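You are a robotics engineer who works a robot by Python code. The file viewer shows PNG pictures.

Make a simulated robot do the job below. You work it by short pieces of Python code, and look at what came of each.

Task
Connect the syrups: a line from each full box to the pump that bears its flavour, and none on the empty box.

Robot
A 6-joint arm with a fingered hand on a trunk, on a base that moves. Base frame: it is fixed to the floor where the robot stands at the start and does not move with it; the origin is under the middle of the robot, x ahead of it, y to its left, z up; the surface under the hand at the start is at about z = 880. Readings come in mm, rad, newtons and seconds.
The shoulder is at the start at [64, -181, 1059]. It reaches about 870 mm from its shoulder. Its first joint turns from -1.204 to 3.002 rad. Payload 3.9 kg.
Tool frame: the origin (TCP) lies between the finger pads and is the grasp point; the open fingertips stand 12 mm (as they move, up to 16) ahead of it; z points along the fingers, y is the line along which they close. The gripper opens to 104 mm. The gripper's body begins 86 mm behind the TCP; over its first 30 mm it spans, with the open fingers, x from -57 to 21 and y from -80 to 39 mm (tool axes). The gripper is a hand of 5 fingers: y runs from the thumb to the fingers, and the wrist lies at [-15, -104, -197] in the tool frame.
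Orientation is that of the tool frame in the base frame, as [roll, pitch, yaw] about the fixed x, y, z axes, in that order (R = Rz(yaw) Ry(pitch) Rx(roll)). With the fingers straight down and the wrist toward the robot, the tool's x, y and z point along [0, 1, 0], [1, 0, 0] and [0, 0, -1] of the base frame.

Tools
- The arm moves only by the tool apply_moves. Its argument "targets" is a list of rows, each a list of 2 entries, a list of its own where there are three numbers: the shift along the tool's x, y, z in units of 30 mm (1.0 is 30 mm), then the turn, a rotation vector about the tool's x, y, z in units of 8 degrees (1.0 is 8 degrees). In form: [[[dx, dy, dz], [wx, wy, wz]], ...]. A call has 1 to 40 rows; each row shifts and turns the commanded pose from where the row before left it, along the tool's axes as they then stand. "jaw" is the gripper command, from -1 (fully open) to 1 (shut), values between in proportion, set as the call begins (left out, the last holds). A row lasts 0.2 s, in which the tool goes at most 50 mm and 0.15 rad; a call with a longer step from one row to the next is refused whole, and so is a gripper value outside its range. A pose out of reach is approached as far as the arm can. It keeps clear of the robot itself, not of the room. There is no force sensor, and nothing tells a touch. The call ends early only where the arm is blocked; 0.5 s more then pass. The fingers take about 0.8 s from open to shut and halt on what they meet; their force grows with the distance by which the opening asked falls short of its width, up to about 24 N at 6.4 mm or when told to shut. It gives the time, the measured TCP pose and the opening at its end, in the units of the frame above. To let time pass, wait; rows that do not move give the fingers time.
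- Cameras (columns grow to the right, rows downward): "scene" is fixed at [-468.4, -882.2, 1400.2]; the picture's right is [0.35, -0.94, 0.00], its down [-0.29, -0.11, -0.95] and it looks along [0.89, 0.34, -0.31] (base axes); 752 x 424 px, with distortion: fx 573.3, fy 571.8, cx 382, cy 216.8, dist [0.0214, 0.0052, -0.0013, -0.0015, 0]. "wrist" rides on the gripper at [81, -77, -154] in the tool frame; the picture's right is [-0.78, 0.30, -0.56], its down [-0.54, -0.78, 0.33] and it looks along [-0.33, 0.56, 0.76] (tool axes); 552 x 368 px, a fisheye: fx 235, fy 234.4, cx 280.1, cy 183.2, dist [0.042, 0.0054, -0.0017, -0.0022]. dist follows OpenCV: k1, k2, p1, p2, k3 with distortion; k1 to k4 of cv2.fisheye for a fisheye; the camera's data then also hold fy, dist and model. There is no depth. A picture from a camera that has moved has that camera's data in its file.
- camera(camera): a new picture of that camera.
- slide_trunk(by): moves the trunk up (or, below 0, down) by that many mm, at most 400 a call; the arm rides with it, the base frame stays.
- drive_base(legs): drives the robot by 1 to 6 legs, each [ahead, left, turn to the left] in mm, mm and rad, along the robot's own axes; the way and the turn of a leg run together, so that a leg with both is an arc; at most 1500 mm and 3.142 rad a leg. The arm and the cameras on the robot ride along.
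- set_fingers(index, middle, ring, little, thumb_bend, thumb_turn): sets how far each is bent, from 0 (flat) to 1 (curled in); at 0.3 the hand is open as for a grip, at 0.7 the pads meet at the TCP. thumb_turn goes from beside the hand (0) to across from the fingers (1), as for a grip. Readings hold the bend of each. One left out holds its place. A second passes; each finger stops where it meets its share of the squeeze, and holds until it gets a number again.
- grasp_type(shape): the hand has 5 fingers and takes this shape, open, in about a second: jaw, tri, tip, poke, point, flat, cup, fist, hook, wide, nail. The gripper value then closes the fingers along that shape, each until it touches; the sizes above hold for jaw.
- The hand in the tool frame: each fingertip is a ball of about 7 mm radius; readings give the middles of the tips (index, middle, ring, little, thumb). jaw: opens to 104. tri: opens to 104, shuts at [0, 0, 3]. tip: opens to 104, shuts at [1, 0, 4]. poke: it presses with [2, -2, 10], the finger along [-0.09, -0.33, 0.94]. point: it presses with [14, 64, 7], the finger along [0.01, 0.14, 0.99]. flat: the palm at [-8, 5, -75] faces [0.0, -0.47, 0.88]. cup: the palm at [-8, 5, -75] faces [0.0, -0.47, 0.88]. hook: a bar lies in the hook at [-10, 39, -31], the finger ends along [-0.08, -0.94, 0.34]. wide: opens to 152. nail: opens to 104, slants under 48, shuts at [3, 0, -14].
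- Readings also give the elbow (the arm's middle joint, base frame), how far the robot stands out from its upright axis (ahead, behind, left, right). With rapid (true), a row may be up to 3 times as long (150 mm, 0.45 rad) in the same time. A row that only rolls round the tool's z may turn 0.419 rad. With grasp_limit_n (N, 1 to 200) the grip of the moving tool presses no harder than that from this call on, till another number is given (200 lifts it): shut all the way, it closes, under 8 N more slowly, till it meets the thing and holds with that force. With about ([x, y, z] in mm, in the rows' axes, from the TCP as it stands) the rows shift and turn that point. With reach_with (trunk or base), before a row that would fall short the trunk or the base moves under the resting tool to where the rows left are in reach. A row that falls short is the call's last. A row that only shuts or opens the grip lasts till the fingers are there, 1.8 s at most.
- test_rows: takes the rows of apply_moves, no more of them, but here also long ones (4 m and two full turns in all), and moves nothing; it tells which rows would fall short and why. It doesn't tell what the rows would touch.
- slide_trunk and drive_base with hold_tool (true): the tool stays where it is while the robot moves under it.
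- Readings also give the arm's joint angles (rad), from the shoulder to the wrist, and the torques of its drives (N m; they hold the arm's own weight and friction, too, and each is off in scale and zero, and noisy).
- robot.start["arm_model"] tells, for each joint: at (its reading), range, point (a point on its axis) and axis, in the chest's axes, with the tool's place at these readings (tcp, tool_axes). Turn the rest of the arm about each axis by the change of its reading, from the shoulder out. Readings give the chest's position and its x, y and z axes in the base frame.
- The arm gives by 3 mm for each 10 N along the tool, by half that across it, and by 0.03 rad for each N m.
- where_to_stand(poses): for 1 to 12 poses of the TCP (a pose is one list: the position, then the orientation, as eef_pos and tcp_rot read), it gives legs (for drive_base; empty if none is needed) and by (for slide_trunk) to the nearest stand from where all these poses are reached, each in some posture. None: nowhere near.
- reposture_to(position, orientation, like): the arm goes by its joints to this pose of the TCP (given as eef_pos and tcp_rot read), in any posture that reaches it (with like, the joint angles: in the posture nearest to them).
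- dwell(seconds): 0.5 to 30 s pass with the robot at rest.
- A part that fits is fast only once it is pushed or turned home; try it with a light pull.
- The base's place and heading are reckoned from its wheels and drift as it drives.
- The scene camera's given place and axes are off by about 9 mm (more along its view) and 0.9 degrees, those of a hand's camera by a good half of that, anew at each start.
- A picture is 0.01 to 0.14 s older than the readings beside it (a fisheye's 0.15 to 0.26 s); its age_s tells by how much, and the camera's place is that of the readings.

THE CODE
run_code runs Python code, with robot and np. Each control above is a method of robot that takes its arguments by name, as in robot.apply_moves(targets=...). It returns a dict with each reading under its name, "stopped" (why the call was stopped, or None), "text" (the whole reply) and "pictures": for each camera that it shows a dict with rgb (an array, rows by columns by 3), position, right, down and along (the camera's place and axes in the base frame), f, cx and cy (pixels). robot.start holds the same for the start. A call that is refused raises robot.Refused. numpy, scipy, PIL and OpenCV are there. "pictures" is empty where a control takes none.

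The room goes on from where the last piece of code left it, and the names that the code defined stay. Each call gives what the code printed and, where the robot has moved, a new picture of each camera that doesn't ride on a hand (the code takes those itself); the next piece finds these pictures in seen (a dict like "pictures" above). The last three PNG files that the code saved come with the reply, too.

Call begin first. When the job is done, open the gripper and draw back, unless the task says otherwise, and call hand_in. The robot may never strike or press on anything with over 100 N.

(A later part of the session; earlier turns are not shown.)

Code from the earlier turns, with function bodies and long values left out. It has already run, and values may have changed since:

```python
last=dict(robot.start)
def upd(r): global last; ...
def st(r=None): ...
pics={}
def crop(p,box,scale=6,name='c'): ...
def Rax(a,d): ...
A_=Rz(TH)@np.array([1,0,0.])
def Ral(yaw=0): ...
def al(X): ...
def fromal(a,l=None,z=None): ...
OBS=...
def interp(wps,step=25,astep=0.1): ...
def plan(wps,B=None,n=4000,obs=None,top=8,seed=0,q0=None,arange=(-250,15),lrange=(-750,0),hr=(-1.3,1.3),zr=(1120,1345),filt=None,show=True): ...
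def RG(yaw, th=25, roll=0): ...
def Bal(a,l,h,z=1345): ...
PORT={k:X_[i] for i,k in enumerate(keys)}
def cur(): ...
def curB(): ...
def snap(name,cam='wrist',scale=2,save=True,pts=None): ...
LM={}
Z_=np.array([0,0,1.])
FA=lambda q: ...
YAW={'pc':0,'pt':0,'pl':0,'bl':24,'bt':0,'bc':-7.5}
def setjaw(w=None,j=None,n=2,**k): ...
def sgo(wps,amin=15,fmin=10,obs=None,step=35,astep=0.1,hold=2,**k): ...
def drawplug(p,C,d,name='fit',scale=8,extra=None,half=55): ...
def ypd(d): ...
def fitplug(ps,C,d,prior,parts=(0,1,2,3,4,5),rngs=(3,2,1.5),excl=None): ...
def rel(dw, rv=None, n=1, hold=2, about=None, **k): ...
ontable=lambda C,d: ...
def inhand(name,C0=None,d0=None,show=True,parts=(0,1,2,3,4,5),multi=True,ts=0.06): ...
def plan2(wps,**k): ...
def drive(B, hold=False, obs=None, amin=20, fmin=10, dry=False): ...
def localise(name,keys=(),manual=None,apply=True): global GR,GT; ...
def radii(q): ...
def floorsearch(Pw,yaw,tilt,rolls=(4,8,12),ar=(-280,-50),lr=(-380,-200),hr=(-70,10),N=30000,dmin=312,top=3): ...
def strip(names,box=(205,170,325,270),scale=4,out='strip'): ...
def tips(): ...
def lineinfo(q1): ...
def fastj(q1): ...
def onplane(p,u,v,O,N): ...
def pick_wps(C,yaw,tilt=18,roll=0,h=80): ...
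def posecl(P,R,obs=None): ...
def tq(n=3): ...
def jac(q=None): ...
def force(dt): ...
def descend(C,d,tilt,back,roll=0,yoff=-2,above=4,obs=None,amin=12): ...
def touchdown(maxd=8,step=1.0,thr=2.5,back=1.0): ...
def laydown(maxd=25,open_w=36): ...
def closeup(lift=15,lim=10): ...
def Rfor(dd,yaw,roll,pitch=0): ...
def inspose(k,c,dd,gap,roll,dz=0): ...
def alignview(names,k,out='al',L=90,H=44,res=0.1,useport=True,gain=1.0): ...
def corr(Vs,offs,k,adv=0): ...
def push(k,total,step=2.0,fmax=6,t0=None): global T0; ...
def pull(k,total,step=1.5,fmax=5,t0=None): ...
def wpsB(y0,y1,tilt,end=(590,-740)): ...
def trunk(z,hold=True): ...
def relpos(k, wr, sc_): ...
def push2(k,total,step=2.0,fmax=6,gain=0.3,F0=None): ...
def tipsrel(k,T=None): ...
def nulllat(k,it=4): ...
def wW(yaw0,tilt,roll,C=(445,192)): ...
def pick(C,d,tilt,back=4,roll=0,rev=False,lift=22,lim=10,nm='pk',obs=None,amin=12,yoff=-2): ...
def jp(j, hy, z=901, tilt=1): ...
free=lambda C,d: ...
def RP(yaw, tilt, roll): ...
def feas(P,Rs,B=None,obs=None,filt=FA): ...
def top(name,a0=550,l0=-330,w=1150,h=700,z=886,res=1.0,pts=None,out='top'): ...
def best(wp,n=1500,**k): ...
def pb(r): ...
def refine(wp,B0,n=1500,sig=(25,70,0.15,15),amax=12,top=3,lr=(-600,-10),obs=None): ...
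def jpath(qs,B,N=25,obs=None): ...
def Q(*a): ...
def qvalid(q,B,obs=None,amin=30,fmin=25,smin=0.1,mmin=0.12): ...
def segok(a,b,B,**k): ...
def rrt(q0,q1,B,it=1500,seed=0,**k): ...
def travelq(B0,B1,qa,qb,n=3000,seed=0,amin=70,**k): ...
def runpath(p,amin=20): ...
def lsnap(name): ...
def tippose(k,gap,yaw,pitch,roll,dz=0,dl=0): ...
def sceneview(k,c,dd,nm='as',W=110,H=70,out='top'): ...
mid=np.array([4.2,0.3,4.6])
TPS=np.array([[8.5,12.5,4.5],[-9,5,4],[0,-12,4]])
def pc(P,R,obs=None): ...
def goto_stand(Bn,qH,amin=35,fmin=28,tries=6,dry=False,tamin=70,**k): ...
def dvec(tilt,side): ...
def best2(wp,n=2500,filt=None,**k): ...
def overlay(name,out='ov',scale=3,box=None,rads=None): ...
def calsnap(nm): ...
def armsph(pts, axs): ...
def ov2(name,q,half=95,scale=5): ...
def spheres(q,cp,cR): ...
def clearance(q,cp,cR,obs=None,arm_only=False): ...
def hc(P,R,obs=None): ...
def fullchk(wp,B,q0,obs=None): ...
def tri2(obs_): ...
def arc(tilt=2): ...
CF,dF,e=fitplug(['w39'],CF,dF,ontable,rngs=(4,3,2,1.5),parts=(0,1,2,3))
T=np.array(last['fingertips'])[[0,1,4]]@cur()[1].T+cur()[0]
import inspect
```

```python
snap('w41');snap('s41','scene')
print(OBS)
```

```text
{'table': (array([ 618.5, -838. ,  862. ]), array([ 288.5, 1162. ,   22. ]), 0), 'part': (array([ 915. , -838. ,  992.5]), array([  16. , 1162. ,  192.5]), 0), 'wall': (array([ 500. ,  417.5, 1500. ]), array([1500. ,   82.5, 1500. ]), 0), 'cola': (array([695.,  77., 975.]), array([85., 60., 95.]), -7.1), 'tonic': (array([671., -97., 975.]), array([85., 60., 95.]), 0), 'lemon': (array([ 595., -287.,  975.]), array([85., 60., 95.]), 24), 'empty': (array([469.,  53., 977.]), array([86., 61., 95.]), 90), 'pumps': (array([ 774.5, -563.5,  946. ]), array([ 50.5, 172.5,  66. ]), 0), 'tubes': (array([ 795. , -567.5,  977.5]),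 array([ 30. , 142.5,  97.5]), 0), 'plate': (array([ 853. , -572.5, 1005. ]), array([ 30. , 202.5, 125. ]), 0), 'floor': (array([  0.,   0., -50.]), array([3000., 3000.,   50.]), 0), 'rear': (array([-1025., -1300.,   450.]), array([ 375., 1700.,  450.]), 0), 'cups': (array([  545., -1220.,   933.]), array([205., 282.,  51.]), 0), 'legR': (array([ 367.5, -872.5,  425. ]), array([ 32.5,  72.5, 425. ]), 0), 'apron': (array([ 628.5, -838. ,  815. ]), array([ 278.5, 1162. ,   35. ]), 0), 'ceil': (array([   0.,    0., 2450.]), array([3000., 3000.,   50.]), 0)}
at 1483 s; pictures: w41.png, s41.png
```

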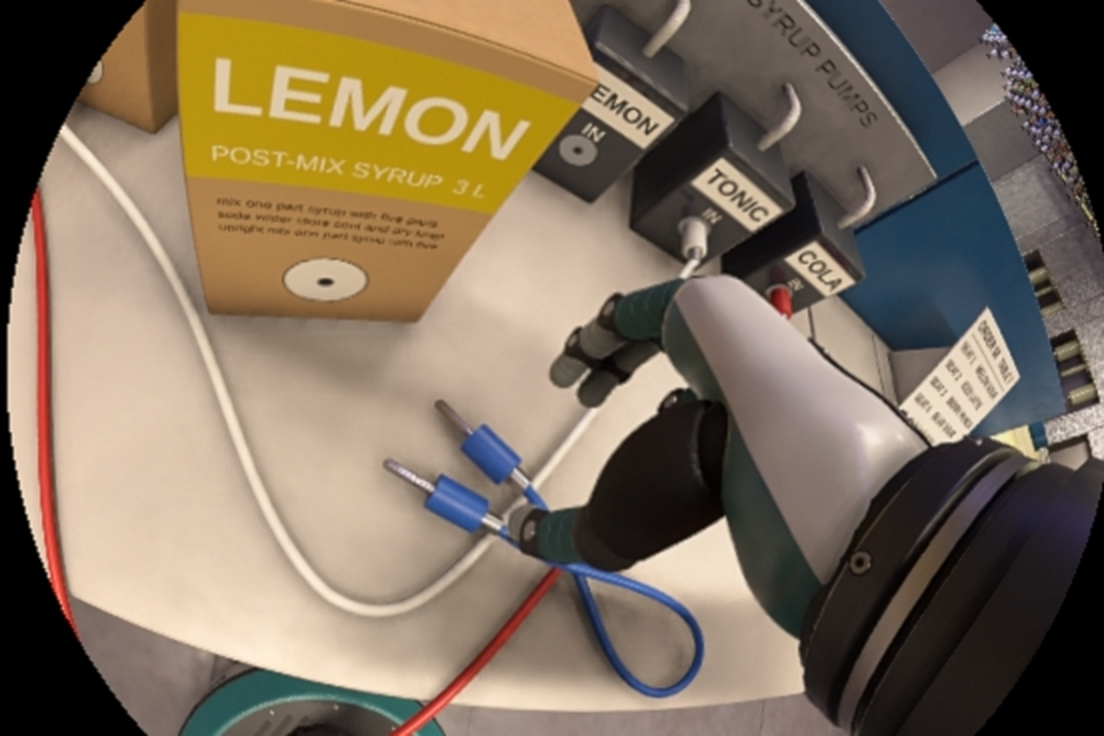

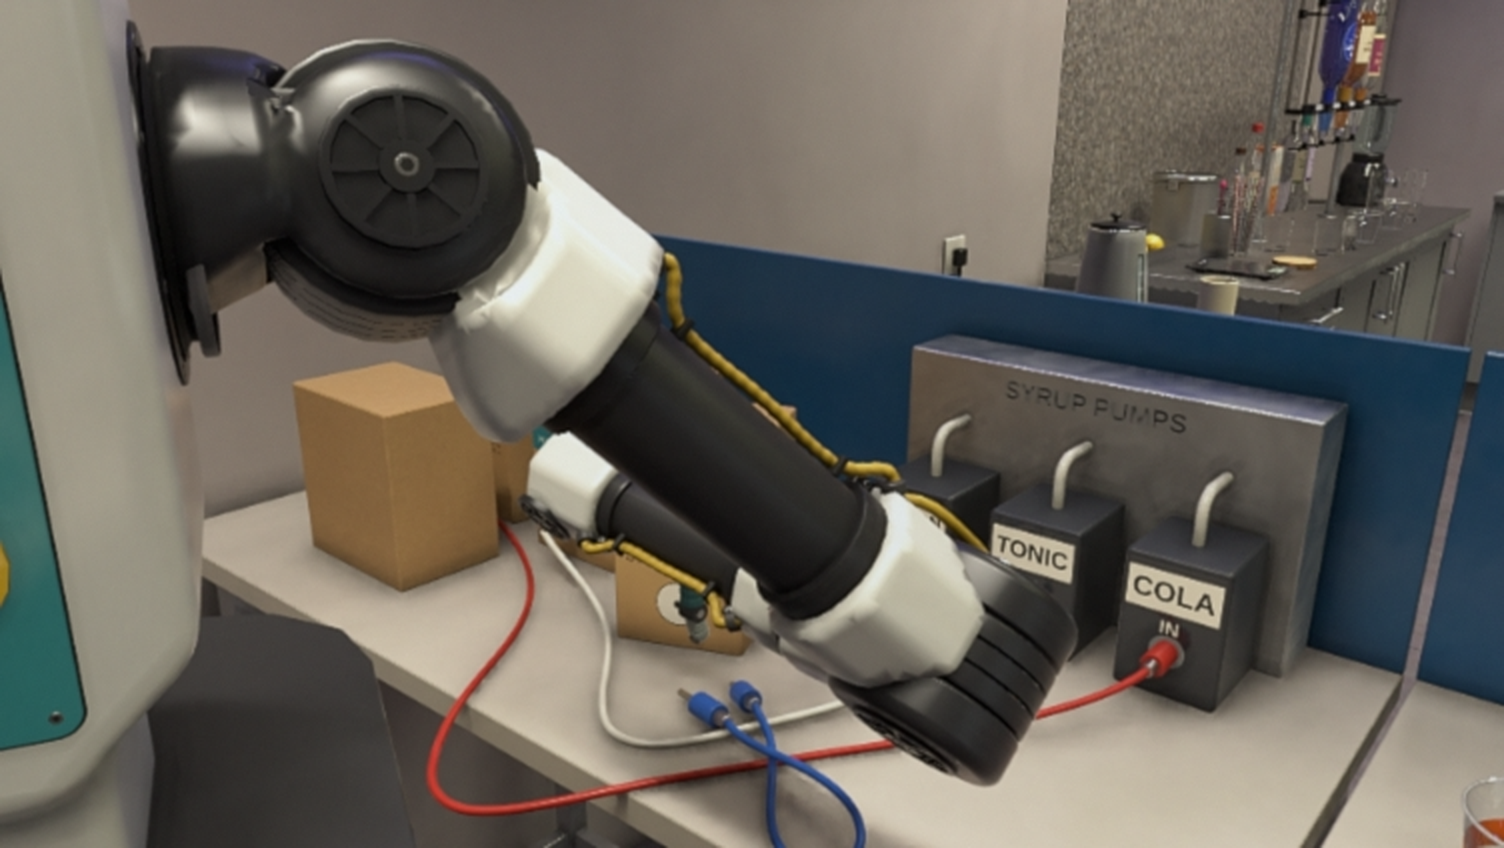

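```python
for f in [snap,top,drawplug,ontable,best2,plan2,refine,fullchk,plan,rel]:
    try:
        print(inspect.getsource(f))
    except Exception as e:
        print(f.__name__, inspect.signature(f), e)
def dyaw(y,p=0): return Ral(y)[:,0]*np.cos(np.radians(p))+Z_*np.sin(np.radians(p))
CF,dF,e=fitplug(['w41'],fromal(443,-427,892.5),dyaw(80),ontable);print(al(CF),ypd(dF),e)
CG,dG,e=fitplug(['w41'],fromal(476,-440,892.5),dyaw(64),ontable);print(al(CG),ypd(dG),e)
top('w41',480,-470,320,360,0.4,z=890,pts=np.array([CF,CF+dF*45,CG,CG+dG*45]))
```

```text
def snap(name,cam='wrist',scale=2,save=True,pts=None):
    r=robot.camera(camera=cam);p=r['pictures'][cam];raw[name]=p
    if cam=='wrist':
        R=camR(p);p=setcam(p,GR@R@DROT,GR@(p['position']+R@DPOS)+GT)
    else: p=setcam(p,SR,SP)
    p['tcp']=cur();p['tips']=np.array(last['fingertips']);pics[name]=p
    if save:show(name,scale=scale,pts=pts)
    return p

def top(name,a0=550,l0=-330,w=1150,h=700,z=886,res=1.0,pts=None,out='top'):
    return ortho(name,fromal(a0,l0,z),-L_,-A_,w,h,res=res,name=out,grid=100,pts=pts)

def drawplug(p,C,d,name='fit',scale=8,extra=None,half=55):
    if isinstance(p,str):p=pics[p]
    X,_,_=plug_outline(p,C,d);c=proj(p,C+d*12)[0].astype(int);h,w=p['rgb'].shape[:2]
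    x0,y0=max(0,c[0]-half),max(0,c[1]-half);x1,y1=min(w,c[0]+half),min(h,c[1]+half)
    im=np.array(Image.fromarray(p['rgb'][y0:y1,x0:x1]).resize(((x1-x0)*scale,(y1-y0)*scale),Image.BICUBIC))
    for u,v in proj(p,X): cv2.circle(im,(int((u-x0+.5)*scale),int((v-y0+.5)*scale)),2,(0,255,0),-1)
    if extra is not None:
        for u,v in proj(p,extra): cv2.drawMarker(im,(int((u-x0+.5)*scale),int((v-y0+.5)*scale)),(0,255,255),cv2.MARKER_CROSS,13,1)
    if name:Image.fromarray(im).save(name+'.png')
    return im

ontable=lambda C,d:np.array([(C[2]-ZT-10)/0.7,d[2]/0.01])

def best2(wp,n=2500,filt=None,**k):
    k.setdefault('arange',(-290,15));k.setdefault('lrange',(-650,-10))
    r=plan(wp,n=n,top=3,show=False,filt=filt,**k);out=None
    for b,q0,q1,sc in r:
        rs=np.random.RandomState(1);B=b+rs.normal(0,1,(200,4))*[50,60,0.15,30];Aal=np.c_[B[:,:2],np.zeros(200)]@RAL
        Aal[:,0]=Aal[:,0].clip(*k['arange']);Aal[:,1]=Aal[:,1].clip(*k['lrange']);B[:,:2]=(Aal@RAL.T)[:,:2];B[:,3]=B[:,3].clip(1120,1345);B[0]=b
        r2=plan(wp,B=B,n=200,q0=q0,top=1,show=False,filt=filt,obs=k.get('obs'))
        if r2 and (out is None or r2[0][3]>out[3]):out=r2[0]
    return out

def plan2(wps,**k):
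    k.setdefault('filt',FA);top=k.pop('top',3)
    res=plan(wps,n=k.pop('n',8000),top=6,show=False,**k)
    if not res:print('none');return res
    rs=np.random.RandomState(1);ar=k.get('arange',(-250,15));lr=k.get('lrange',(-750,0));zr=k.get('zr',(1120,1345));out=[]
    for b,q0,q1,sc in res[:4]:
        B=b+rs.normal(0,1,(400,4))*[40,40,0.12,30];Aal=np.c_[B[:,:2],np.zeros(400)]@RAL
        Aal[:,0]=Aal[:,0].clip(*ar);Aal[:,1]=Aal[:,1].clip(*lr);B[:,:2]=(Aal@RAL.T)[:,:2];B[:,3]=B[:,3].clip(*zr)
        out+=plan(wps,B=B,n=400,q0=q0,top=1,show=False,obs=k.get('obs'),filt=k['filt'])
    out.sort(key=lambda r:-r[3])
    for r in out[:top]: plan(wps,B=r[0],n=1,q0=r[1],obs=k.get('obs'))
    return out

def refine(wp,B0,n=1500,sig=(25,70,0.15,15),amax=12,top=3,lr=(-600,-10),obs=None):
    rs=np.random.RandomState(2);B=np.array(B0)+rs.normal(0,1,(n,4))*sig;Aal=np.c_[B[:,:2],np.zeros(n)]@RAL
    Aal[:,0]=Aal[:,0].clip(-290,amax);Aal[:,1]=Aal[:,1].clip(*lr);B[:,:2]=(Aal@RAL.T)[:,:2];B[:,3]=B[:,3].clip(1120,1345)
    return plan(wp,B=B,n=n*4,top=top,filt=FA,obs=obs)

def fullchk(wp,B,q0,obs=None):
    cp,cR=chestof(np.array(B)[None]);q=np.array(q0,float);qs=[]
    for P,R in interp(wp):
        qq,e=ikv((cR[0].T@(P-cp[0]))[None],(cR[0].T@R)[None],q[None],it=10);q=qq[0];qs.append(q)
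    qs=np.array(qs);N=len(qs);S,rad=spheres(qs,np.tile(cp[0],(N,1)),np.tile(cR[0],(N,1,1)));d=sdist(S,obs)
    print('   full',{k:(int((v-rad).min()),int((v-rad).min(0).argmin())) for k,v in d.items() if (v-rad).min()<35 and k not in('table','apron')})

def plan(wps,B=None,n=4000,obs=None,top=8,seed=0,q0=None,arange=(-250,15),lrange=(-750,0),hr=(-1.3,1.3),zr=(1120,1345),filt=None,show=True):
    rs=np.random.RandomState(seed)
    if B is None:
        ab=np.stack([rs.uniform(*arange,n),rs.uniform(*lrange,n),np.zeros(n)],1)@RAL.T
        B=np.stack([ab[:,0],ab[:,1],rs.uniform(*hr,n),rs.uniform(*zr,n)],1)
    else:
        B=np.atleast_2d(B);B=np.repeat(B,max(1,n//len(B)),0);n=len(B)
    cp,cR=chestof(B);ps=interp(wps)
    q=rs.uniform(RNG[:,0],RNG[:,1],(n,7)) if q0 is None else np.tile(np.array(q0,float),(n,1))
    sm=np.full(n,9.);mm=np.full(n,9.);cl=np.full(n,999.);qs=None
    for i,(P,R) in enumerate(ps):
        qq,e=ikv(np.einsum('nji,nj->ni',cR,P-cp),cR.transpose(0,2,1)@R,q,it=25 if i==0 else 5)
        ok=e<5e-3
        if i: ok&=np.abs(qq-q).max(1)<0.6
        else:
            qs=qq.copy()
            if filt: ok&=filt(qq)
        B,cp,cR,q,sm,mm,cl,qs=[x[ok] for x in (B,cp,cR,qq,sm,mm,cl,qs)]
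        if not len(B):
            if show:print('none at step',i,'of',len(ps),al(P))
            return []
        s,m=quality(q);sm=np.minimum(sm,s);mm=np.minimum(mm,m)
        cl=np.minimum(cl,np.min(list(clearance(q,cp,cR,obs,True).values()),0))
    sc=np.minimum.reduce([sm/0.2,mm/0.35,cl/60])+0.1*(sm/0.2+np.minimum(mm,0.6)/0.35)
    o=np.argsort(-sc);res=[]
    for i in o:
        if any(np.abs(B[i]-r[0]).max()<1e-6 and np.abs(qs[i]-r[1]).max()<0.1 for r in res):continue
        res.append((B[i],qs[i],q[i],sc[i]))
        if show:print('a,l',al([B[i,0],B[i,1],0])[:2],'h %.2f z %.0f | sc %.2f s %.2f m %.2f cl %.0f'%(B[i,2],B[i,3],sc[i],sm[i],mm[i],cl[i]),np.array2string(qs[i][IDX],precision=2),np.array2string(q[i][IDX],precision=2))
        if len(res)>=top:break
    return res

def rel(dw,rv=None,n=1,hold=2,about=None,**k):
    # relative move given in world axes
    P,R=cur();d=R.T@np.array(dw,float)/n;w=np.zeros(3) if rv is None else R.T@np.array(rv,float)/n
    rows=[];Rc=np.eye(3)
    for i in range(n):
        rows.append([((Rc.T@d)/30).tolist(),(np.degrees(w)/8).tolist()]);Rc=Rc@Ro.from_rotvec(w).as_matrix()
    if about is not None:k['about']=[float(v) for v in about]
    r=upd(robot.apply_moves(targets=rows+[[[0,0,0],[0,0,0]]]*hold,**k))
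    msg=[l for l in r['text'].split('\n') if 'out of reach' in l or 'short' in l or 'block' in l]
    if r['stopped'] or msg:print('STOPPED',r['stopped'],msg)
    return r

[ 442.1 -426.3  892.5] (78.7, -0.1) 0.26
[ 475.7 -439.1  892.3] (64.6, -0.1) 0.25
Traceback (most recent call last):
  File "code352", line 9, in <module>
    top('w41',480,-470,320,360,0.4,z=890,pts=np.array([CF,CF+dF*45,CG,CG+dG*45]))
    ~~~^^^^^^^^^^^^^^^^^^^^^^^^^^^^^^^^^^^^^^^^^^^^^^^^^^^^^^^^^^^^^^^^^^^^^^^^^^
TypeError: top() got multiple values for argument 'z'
at 1483 s; pictures: none, as the robot has not moved
```

```python
top('w41',480,-470,w=360,h=340,res=0.4,z=890,pts=np.array([CF,CF+dF*45,CG,CG+dG*45]))
print(np.array(last['fingertips']))
```

```text
[[  9.1  34.3   4.6]
 [ -8.8  34.4   4.3]
 [-24.6  -7.5 -55. ]
 [-35.5  -8.1 -62. ]
 [ -0.1 -34.9   2.8]]
at 1483 s; pictures: top.png
```

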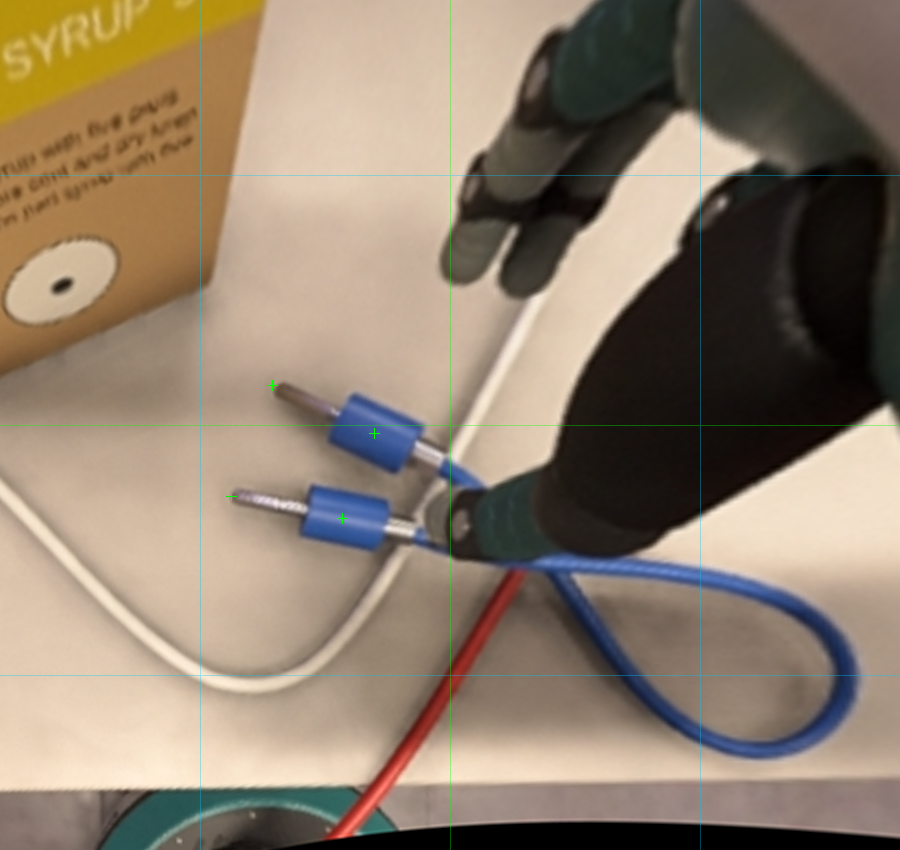

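```python
import time
c=np.array([4,-1,3.]);dd=dvec(4,0);tipT=c+dd*45
k='pl'
Pk=CF-dF*4;Pk[2]=895
Rk=RG(79,4,0)
for roll in (20,25,30,35):
    print(roll,[ (g,tuple(np.round(hc(*tippose(k,g,0,0,roll))[0:1],0)),hc(*tippose(k,g,0,0,roll))[1]) for g in (75,52,8,-20)])
print('pick hc',hc(Pk,Rk))
wpA=[(Pk+[0,0,40],Rk),(Pk,Rk),(Pk+[0,0,45],Rk),(fromal(520,-470,945),RG(50,4,15)),(fromal(570,-470,940),RG(20,4,30)),tippose(k,75,0,0,30),tippose(k,-20,0,0,30)]
print([ (int(hc(P,R)[0]),hc(P,R)[1]) for P,R in interp(wpA)])
t=time.time();r=best2(wpA,filt=FA);print(time.time()-t)
if r: plan(wpA,B=r[0],n=1,q0=r[1]);fullchk(wpA,r[0],r[1])
print(np.array(last['joint angles']),curB())
```

```text
20 [(75, (np.float64(20.0),), 'lemon'), (52, (np.float64(29.0),), 'lemon'), (8, (np.float64(18.0),), 'tubes'), (-20, (np.float64(7.0),), 'tubes')]
25 [(75, (np.float64(33.0),), 'lemon'), (52, (np.float64(42.0),), 'lemon'), (8, (np.float64(18.0),), 'tubes'), (-20, (np.float64(7.0),), 'tubes')]
30 [(75, (np.float64(45.0),), 'lemon'), (52, (np.float64(54.0),), 'lemon'), (8, (np.float64(18.0),), 'tubes'), (-20, (np.float64(7.0),), 'tubes')]
35 [(75, (np.float64(58.0),), 'lemon'), (52, (np.float64(54.0),), 'tubes'), (8, (np.float64(17.0),), 'tubes'), (-20, (np.float64(5.0),), 'tubes')]
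pick hc (64.91044510242891, 'lemon', 13)
[(64, 'lemon'), (64, 'lemon'), (64, 'lemon'), (64, 'lemon'), (64, 'lemon'), (66, 'lemon'), (72, 'lemon'), (57, 'lemon'), (42, 'lemon'), (31, 'lemon'), (28, 'lemon'), (34, 'lemon'), (45, 'lemon'), (57, 'lemon'), (66, 'lemon'), (68, 'lemon'), (73, 'lemon'), (67, 'lemon'), (62, 'lemon'), (53, 'lemon'), (45, 'lemon'), (54, 'tubes'), (33, 'tubes'), (15, 'tubes'), (6, 'tubes')]
2.5534868240356445
a,l [ -50.7 -362.3] h 0.45 z 1344 | sc 0.67 s 0.11 m 0.23 cl 38 [-0.46  0.6   2.24 -0.08 -1.47  1.36] [ 0.67  0.63  0.86  0.35 -1.62  1.99]
   full {'lemon': (28, 32), 'pumps': (12, 21), 'tubes': (6, 32)}
[-0.3  0.8  0.   2.2  0.1 -1.7  1.7] [-246.3 -467.4    0.8 1347.9]
at 1483 s; pictures: none, as the robot has not moved
```

```python
for tilt in (4,7):
  for roll in (24,30):
    dd=dvec(tilt,0);tipT=c+dd*45;Rk=RG(75,tilt,0)
    wpA=[(Pk+[0,0,40],Rk),(Pk,Rk),(Pk+[0,0,45],Rk),(fromal(510,-480,945),RG(48,tilt,15)),(fromal(570,-470,940),RG(20,tilt,roll)),tippose(k,75,0,0,roll),tippose(k,-18,0,0,roll)]
    print('tilt',tilt,'roll',roll,'hc',min(int(hc(P,R)[0]) for P,R in interp(wpA)[:-3]),hc(*wpA[-1]))
    rr=refine(wpA,r[0],n=600,sig=(30,50,0.15,5),top=2)
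    if rr:fullchk(wpA,rr[0][0],rr[0][1])
```

```text
tilt 4 roll 24 hc 30 (7.425258033553121, 'tubes', 20)
a,l [ -62.4 -351.7] h 0.42 z 1345 | sc 0.54 s 0.12 m 0.15 cl 27 [-0.38  0.56  2.19 -0.09 -1.5   1.33] [ 0.84  0.54  0.6   0.12 -1.54  1.93]
a,l [ -69.7 -367.1] h 0.46 z 1343 | sc 0.54 s 0.10 m 0.16 cl 28 [-0.38  0.59  2.19 -0.07 -1.52  1.38] [ 0.85  0.57  0.56  0.13 -1.52  1.94]
   full {'lemon': (26, 6), 'pumps': (14, 21), 'tubes': (7, 32)}
tilt 4 roll 30 hc 33 (6.861165913252016, 'tubes', 20)
a,l [ -62.4 -351.7] h 0.42 z 1345 | sc 0.74 s 0.12 m 0.23 cl 38 [-0.38  0.56  2.19 -0.09 -1.5   1.33] [ 0.79  0.59  0.67  0.27 -1.54  1.91]
a,l [ -60.5 -372.6] h 0.45 z 1345 | sc 0.74 s 0.13 m 0.21 cl 38 [-0.34  0.48  2.18 -0.14 -1.53  1.29] [ 0.76  0.59  0.73  0.29 -1.57  1.96]
   full {'lemon': (33, 32), 'pumps': (14, 21), 'tubes': (6, 32)}
tilt 7 roll 24 hc 26 (12.027017370495017, 'tubes', 20)
a,l [ -64.2 -337.9] h 0.36 z 1345 | sc 0.52 s 0.13 m 0.19 cl 24 [-0.38  0.57  2.18 -0.05 -1.42  1.31] [ 0.86  0.49  0.59  0.07 -1.49  1.94]
a,l [ -81.7 -422. ] h 0.52 z 1342 | sc 0.52 s 0.09 m 0.17 cl 25 [-0.27  0.47  2.13 -0.14 -1.54  1.34] [ 0.9   0.54  0.5   0.08 -1.47  2.04]
   full {'lemon': (24, 6), 'pumps': (17, 25), 'tubes': (12, 32)}
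tilt 7 roll 30 hc 40 (11.340841007989255, 'tubes', 20)
a,l [ -70.4 -451.2] h 0.55 z 1344 | sc 0.71 s 0.16 m 0.21 cl 34 [-0.22  0.35  2.12 -0.24 -1.57  1.28] [ 0.74  0.58  0.76  0.27 -1.56  2.11]
a,l [ -46.1 -322.7] h 0.31 z 1345 | sc 0.70 s 0.16 m 0.22 cl 34 [-0.39  0.52  2.21 -0.08 -1.41  1.25] [ 0.74  0.51  0.81  0.23 -1.56  1.93]
   full {'lemon': (34, 5), 'pumps': (17, 25), 'tubes': (11, 32)}
at 1483 s; pictures: none, as the robot has not moved
```

```python
def Rsym(k,tilt,roll,yaw=-19):
    n=Ral(YAW[k]);return n@Rax([1,0,0],roll)@n.T@RG(YAW[k]+yaw,tilt,0)
def sympose(k,gap,tilt,roll,yaw=-19,dz=0):
    R=Rsym(k,tilt,roll,yaw);return PORT[k]-Ral(YAW[k])[:,0]*gap+[0,0,dz]-R@np.array(mid),R
print(TPS,mid)
for tilt in (10,15,22):
    print(tilt,[(roll,[ (int(hc(*sympose('pl',g,tilt,roll))[0]),hc(*sympose('pl',g,tilt,roll))[1]) for g in (52,36)]) for roll in (20,30,40,50)])
tilt=7;roll=30;dd=dvec(tilt,0);tipT=c+dd*45;Rk=RG(76,tilt,0)
wpA=[(Pk+[0,0,40],Rk),(Pk,Rk),(Pk+[0,0,45],Rk),(fromal(510,-480,945),RG(48,tilt,15)),(fromal(570,-470,940),RG(20,tilt,roll)),tippose(k,75,0,0,roll),tippose(k,-18,0,0,roll),sympose('pl',52,15,35),sympose('pl',36,15,35)]
rr=refine(wpA,Bal(-60,-380,0.45),n=1000,sig=(30,70,0.15,5),top=4)
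if rr:fullchk(wpA,rr[0][0],rr[0][1])
```

```text
[[  8.5  12.5   4.5]
 [ -9.    5.    4. ]
 [  0.  -12.    4. ]] [4.2 0.3 4.6]
10 [(20, [(14, 'tubes'), (8, 'tubes')]), (30, [(12, 'tubes'), (4, 'tubes')]), (40, [(5, 'tubes'), (-3, 'tubes')]), (50, [(0, 'tubes'), (-15, 'tubes')])]
15 [(20, [(27, 'tubes'), (17, 'tubes')]), (30, [(25, 'tubes'), (15, 'tubes')]), (40, [(20, 'tubes'), (8, 'tubes')]), (50, [(14, 'tubes'), (0, 'tubes')])]
22 [(20, [(12, 'lemon'), (18, 'lemon')]), (30, [(39, 'lemon'), (30, 'pumps')]), (40, [(41, 'tubes'), (27, 'tubes')]), (50, [(36, 'tubes'), (21, 'tubes')])]
a,l [ -58.7 -464.2] h 0.60 z 1340 | sc 0.71 s 0.12 m 0.21 cl 36 [-0.27  0.36  2.17 -0.24 -1.6   1.33] [ 0.6   0.66  0.98  0.47 -1.72  2.57]
a,l [ -64.5 -426.5] h 0.50 z 1343 | sc 0.71 s 0.17 m 0.20 cl 34 [-0.25  0.36  2.15 -0.22 -1.54  1.24] [ 0.73  0.57  0.81  0.34 -1.66  2.43]
a,l [ -45.6 -327.4] h 0.31 z 1345 | sc 0.71 s 0.18 m 0.21 cl 34 [-0.37  0.49  2.21 -0.09 -1.41  1.2 ] [ 0.75  0.5   0.82  0.29 -1.66  2.29]
a,l [ -62.7 -439.8] h 0.51 z 1345 | sc 0.71 s 0.17 m 0.20 cl 34 [-0.23  0.31  2.13 -0.25 -1.54  1.21] [ 0.73  0.56  0.82  0.34 -1.66  2.45]
   full {'pumps': (17, 25), 'tubes': (11, 32)}
at 1483 s; pictures: none, as the robot has not moved
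```

```python
ok=drive(Bal(-64,-427,0.50),hold=True)
if ok:
    st();lsnap('w42');print({k_:al(v).round(0).tolist() for k_,v in LM.items()})
```

```text
hold IK fails at 6 [-0.6   1.14  0.    2.28  0.27 -1.6   2.01]
at 1483 s; pictures: none, as the robot has not moved
```

```python
b=curB();ok=drive(np.array([b[0],b[1],0.50,1345]),hold=True)
if ok: ok=drive(Bal(-64,-427,0.50),hold=True)
if ok:
    st();lsnap('w42');print({k_:al(v).round(0).tolist() for k_,v in LM.items()})
```

```text
drive chk s 0.13 m 0.24 {} {} tcp end [ 460.9 -441.8  977.4] [ 0.14  0.13  1.93 -0.4  -1.67  0.9 ]
 base [ -78.  -516.5] 0.491 tcp [ 465.5 -441.8  973.8] stop None w 53.3
 drive chk s 0.22 m 0.31 {} {} tcp end [ 465.1 -440.4  976.1] [-0.17  0.5   2.17 -0.09 -1.69  1.18]
 base [ -61.3 -433.6] 0.489 tcp [ 465.1 -442.7  974.8] stop None w 53.3
t 1488.1 pos [272.9, -610.6, 974.8] rot [-3.134, -0.036, 0.985] w 53.3 stop None 
  q [-0.159, 0.473, 0.0, 2.171, -0.105, -1.689, 1.152] tau [5.37, 4.91, -0.04, 7.63, -1.29, 0.12, -0.02] elbow [-76.9, -699.6, 1058.4]
{'Ltfl': [490.0, -265.0, 1070.0], 'Ltfr': [541.0, -377.0, 1069.0], 'Ltbl': [648.0, -196.0, 1073.0], 'Ltbr': [699.0, -308.0, 1072.0], 'Lbfl': [493.0, -265.0, 885.0], 'Lbfr': [542.0, -376.0, 883.0], 'Ttfl': [585.0, -36.0, 1073.0], 'Ttfr': [584.0, -158.0, 1071.0], 'Ttbl': [760.0, -36.0, 1073.0], 'Ttbr': [756.0, -159.0, 1074.0], 'Tbfl': [586.0, -34.0, 885.0], 'Tbfr': [585.0, -157.0, 888.0], 'Ctfl': [614.0, 146.0, 1072.0], 'Ctfr': [600.0, 31.0, 1072.0], 'Ctbl': [790.0, 124.0, 1072.0], 'Ctbr': [771.0, 2.0, 1072.0], 'Et1': [425.0, -31.0, 1072.0], 'Et2': [547.0, -32.0, 1072.0], 'Et3': [546.0, 141.0, 1072.0], 'Eb1': [426.0, -29.0, 882.0], 'Eb2': [546.0, -30.0, 885.0], 'Eb4': [421.0, 138.0, 895.0], 'r1tip': [429.0, -80.0, 893.0], 'r2tip': [469.0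, -85.0, 894.0], 'r1c': [425.0, -123.0, 893.0], 'r2c': [464.0, -128.0, 895.0], 'PLbl': [724.0, -391.0, 887.0], 'PLbr': [726.0, -478.0, 886.0], 'PCbr': [725.0, -735.0, 887.0], 'pl': [723.0, -435.0, 927.0], 'pt': [724.0, -564.0, 927.0], 'pc': [725.0, -694.0, 927.0], 'bl': [515.0, -321.0, 927.0], 'bt': [584.0, -95.0, 928.0], 'Et4': [424.0, 141.0, 1072.0], 'w1': [614.0, -568.0, 892.0], 'rBj': [683.0, -694.0, 927.0], 'b1': [873.0, -215.0, 892.0], 'b2': [828.0, -225.0, 892.0], 'F': [453.0, -426.0, 892.0], 'G': [476.0, -437.0, 892.0]}
at 1488 s; pictures: scene, w42.png
```

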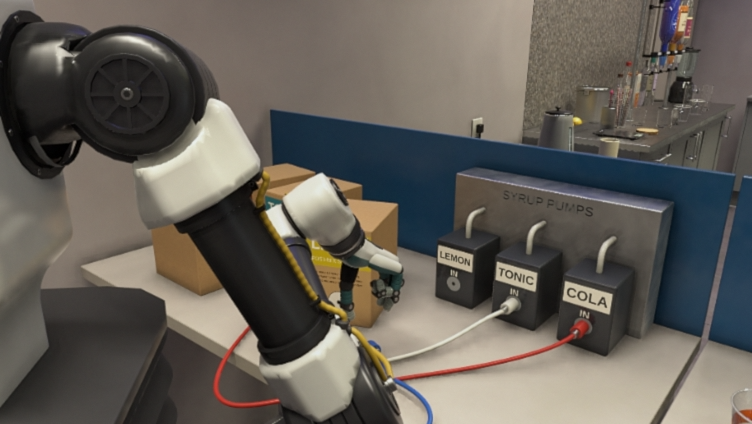

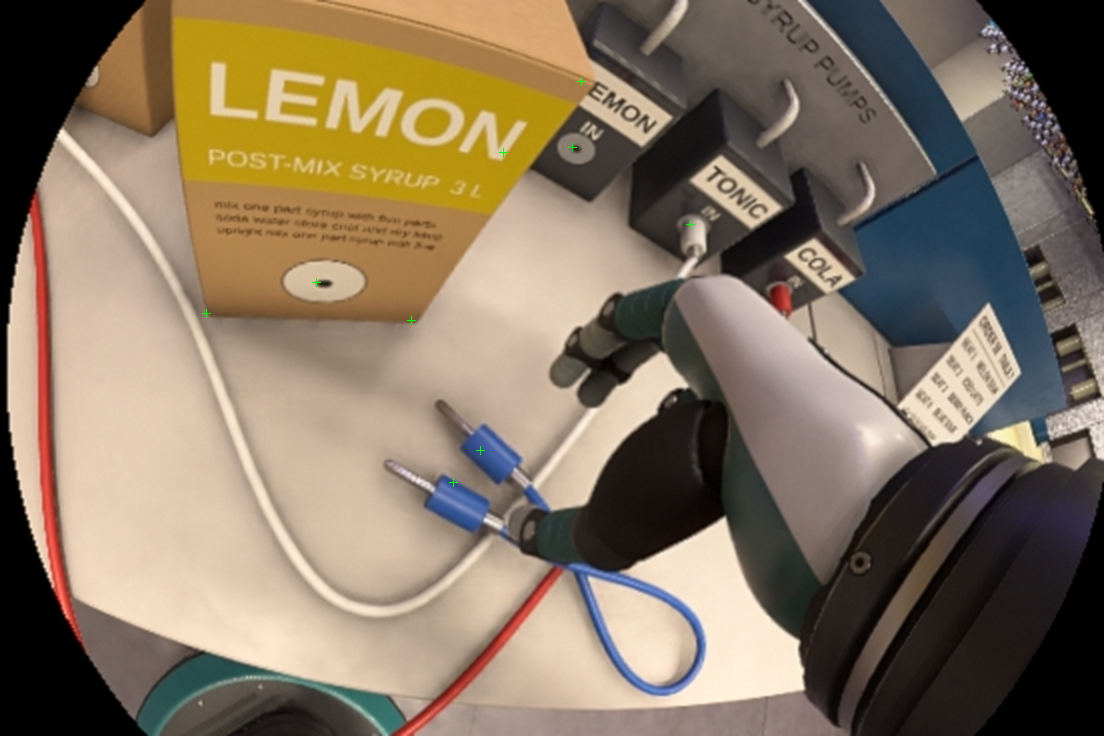

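```python
localise('w42',keys=['bl','pl'])
CF,dF,e=fitplug(['w42'],CF,dF,ontable);print(al(CF),ypd(dF),e)
CG,dG,e=fitplug(['w42'],CG,dG,ontable);print(al(CG),ypd(dG),e)
setjaw(28,n=3,grasp_limit_n=10)
Rk=RG(77,7,0);P=CF-dF*3;P[2]=935
sgo([(P,Rk)],fmin=10,step=15)
snap('w43');CF,dF,e=fitplug(['w43'],CF,dF,ontable);print(al(CF),ypd(dF),e)
CG,dG,e=fitplug(['w43'],CG,dG,ontable);print(al(CG),ypd(dG),e);tips()
```

```text
bl sc 0.91 off [ 1.7 -3.7 -1.1]
   pl sc 0.61 off [ 0.  -3.4  0.7]
 localise base shift [-1.1  4.2  0. ] yaw -0.03 tcp shift [-1.1  3.9  0. ] res px [[-0.0, 0.0], [0.0, -0.0]]
[ 441.3 -427.1  892.7] (78.6, -0.1) 0.27
[ 474.9 -440.3  892.4] (64.2, -0.0) 0.27
 jaw w 28.1 [9.3, 19.9, 4.4] [-9.1, 21.2, 4.0] [0.1, -21.4, 2.8]
 chk ok True s 0.22 m 0.32 arm {'lemon': 58} fing {'table': 37} [-0.25  0.34  2.14 -0.23 -1.52  1.21]
 at [ 441.3 -430.3  934. ] err [ 0.7 -0.2 -1. ] rot err deg [-0.  -0.1  0.1] w 28.1
[ 442.2 -424.1  892.6] (78.5, -0.1) 0.26
[ 476.7 -437.2  892.2] (67.4, -0.1) 0.21
 w 28.1 [9.3, 19.9, 4.4] [-9.1, 21.2, 4.0] [0.1, -21.4, 2.8]
at 1491 s; pictures: scene, w43.png
```

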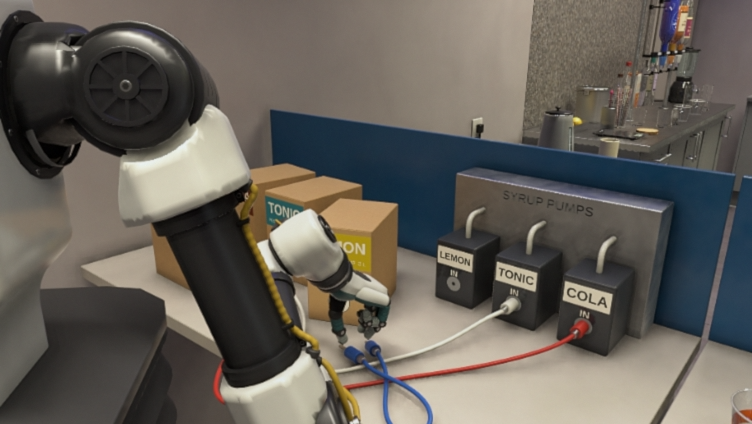

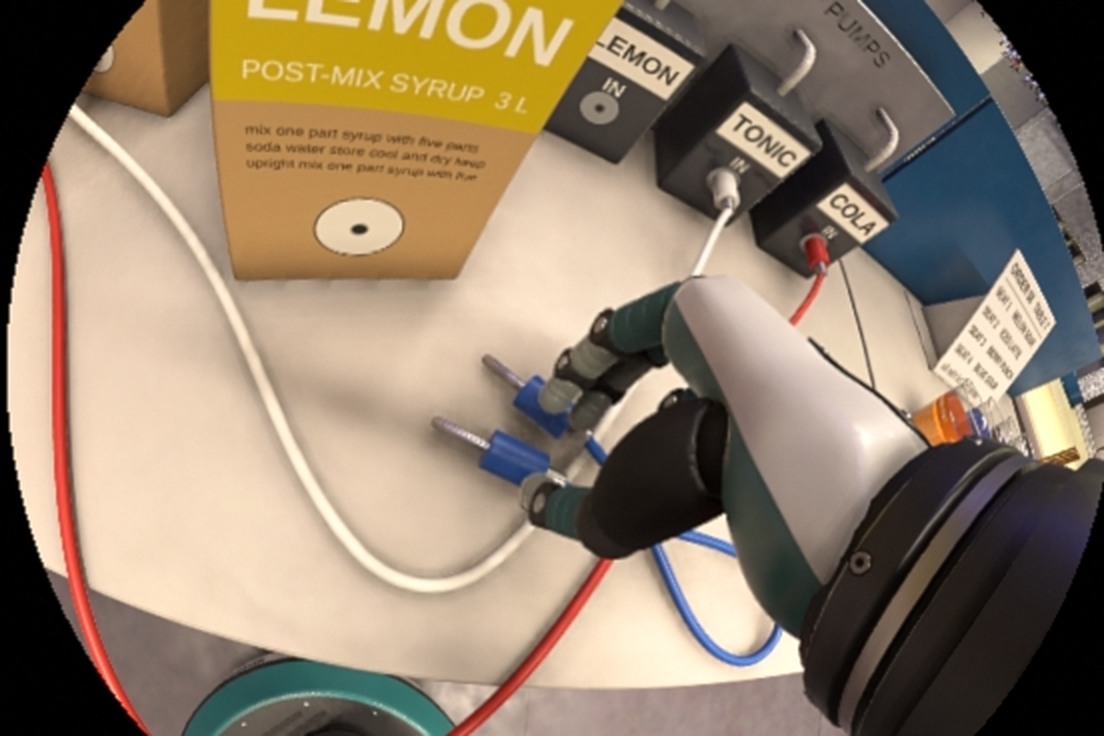

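```python
ok=descend(CF,dF,7,3,roll=0,yoff=0,above=14)
if ok:
    snap('w44',save=False);C1,d1,e=fitplug(['w44'],CF,dF,ontable);print(al(C1),ypd(d1),e)
    t0=tq(3)
    for i in range(5):
        rel([0,0,-2],hold=1);F=force(tq(2)-t0);print(F.round(1),al(cur()[0]),last['grip_width'])
        if F[2]>3:break
    snap('w45',save=False);C1,d1,e=fitplug(['w45'],CF,dF,ontable);print(al(C1),ypd(d1),e);tips()
    drawplug('w45',C1,d1,extra=np.array(last['fingertips'],float)[[0,1,4]]@cur()[1].T+cur()[0])
```

```text
chk ok True s 0.28 m 0.38 arm {'table': 58} fing {'table': 11} [-0.27  0.32  2.07 -0.24 -1.42  1.2 ]
 at [ 441.  -425.4  909.7] err [-0.5  1.6  1.1] rot err deg [ 0.  -0.1 -0.4] w 28.1
[ 443.6 -426.1  892.4] (79.8, -0.1) 0.29
[ 0.6 -0.2 -0.4] [ 442.7 -426.   908.5] 27.9
[ 0.  0. -0.] [ 440.6 -427.1  905.5] 27.9
[-0.4 -0.2  0.3] [ 441.7 -426.6  903.3] 27.9
[-0.7  0.1  1.6] [ 440.9 -425.4  900.8] 27.9
[ 0.  -0.2  0.4] [ 441.  -425.2  900.5] 28.7
[ 443.6 -424.8  892.4] (80.7, -0.1) 0.23
 w 28.7 [8.5, 21.0, 3.6] [-8.3, 21.0, 4.1] [-0.2, -22.1, 2.8]
at 1501 s; pictures: scene, fit.png
```

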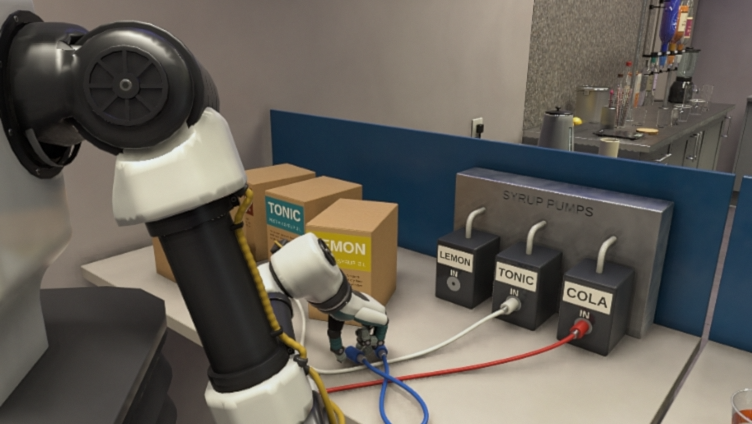

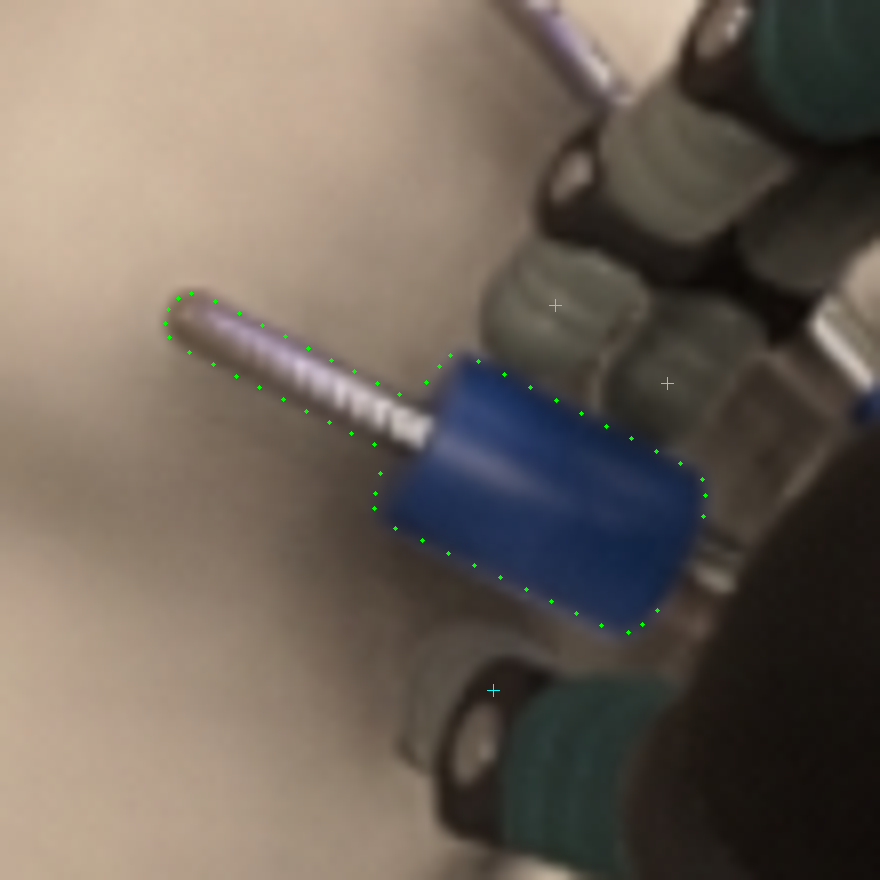

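```python
rel(-d1*2.5,hold=1)
touchdown(maxd=9,thr=2.3,back=0.0)
closeup(25,10);snap('w46',save=False);tips()
c,dd=inhand('w46',C0=np.array([4,-1,3.]),d0=dvec(7,0));tipT=c+dd*45
```

```text
down 1.0 F [-0.6  0.2  1. ] z 898.0
  down 2.0 F [-0.5  0.1  0.6] z 896.7
  down 3.0 F [0.1 0.1 0.2] z 896.2
  down 4.0 F [-0.6  0.   0.7] z 895.7
  down 5.0 F [-0.4  0.2  0.4] z 893.9
  down 6.0 F [-0.1 -0.   0.1] z 894.3
  down 7.0 F [-0.3  0.3  1.6] z 893.5
  down 8.0 F [-1.8 -0.4  5.6] z 892.4
 jaw w 21.3 [7.6, 16.2, 3.7] [-8.7, 16.1, 2.3] [-0.7, -14.8, 2.3]
 jaw w 20.0 [7.8, 16.0, 4.1] [-8.7, 16.1, 2.3] [-0.7, -14.8, 2.3]
 w 19.7 [7.8, 16.0, 4.1] [-8.5, 15.5, 1.9] [-0.7, -14.8, 2.3]
 in hand C [ 4.9 -1.7 -0.5] tilt 9.0 side -1.2 tip [49.3 -2.7  6.6] e 0.23 | world tip [ 448.1 -379.8  916.1] (79.5, -2.0)
at 1518 s; pictures: scene, fit.png
```

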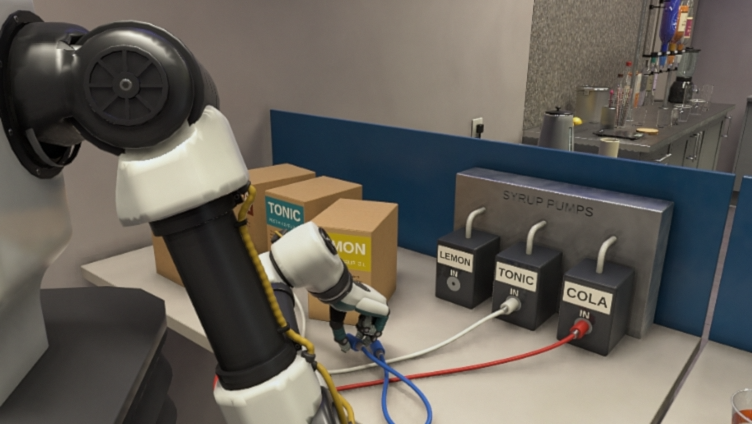

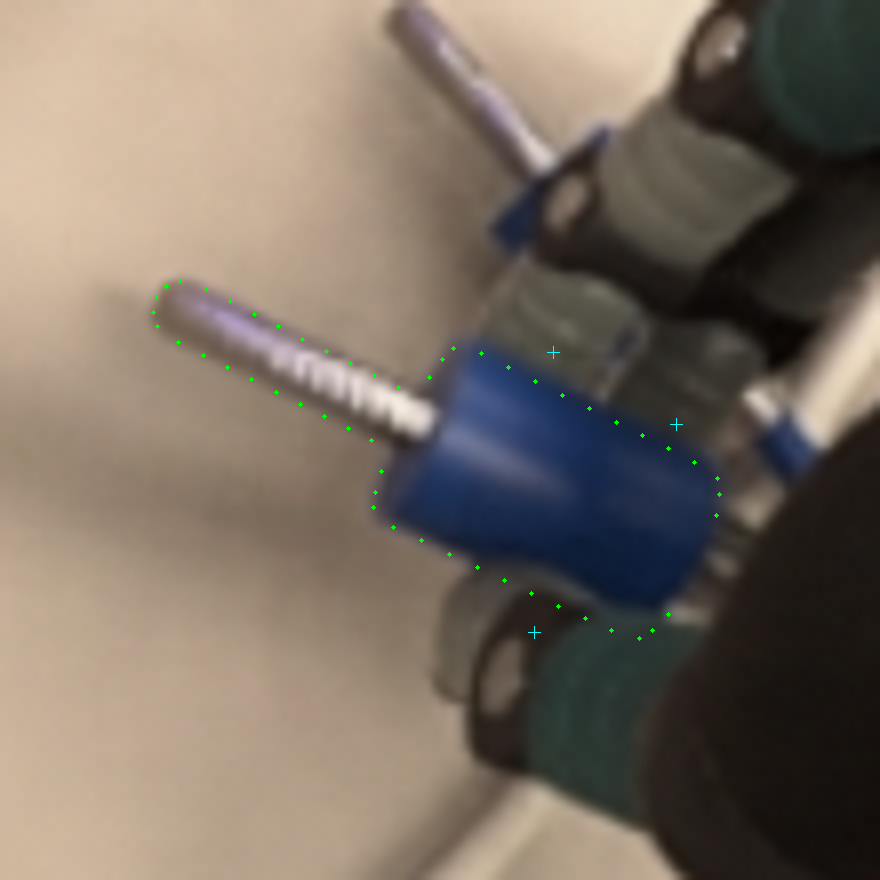

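```python
k='pl';roll=30
P,R=cur()
wps=[(fromal(445,-432,940),RG(76,7,3)),(fromal(505,-478,947),RG(50,7,16)),(fromal(565,-470,940),RG(22,7,30))]
print([ (int(hc(P,R)[0]),hc(P,R)[1]) for P,R in interp([cur()]+wps+[tippose(k,75,0,0,roll)])])
if sgo(wps,fmin=10,step=22):
    snap('w47');tips()
    if sgo([tippose(k,75,0,0,roll)],fmin=10,step=20):
        snap('w48');c,dd=inhand('w48',C0=c,d0=dd,multi=False);tipT=c+dd*45
```

```text
[(66, 'lemon'), (67, 'lemon'), (73, 'lemon'), (79, 'lemon'), (66, 'lemon'), (55, 'lemon'), (46, 'lemon'), (43, 'lemon'), (44, 'lemon'), (51, 'lemon'), (62, 'lemon'), (71, 'lemon'), (70, 'lemon'), (72, 'lemon'), (67, 'lemon'), (62, 'lemon'), (55, 'lemon'), (45, 'lemon'), (36, 'lemon')]
 chk ok True s 0.18 m 0.31 arm {'lemon': 45} fing {'table': 21} [ 0.05  0.84  1.71  0.68 -1.69  2.16]
 at [ 566.8 -469.3  939.4] err [ 1.8  0.7 -0.6] rot err deg [-0.4 -0.   0.2] w 18.3
 w 18.3 [7.8, 16.0, 4.1] [-8.9, 16.2, 3.6] [-0.7, -14.8, 2.3]
 chk ok True s 0.24 m 0.21 arm {'table': 48, 'lemon': 35} fing {'table': 21} [ 0.29  0.6   1.49  0.41 -1.79  2.41]
 at [ 597.1 -433.3  924.2] err [-0.9  2.3 -1.2] rot err deg [0.1 0.2 0.1] w 18.3
 in hand C [ 1.6 -0.9  3.9] tilt 9.7 side -3.1 tip [45.9 -3.3 11.4] e 0.4 | world tip [ 644.4 -429.2  921.7] (2.0, 0.2)
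at 1524 s; pictures: scene, w47.png, w48.png, fit.png
```

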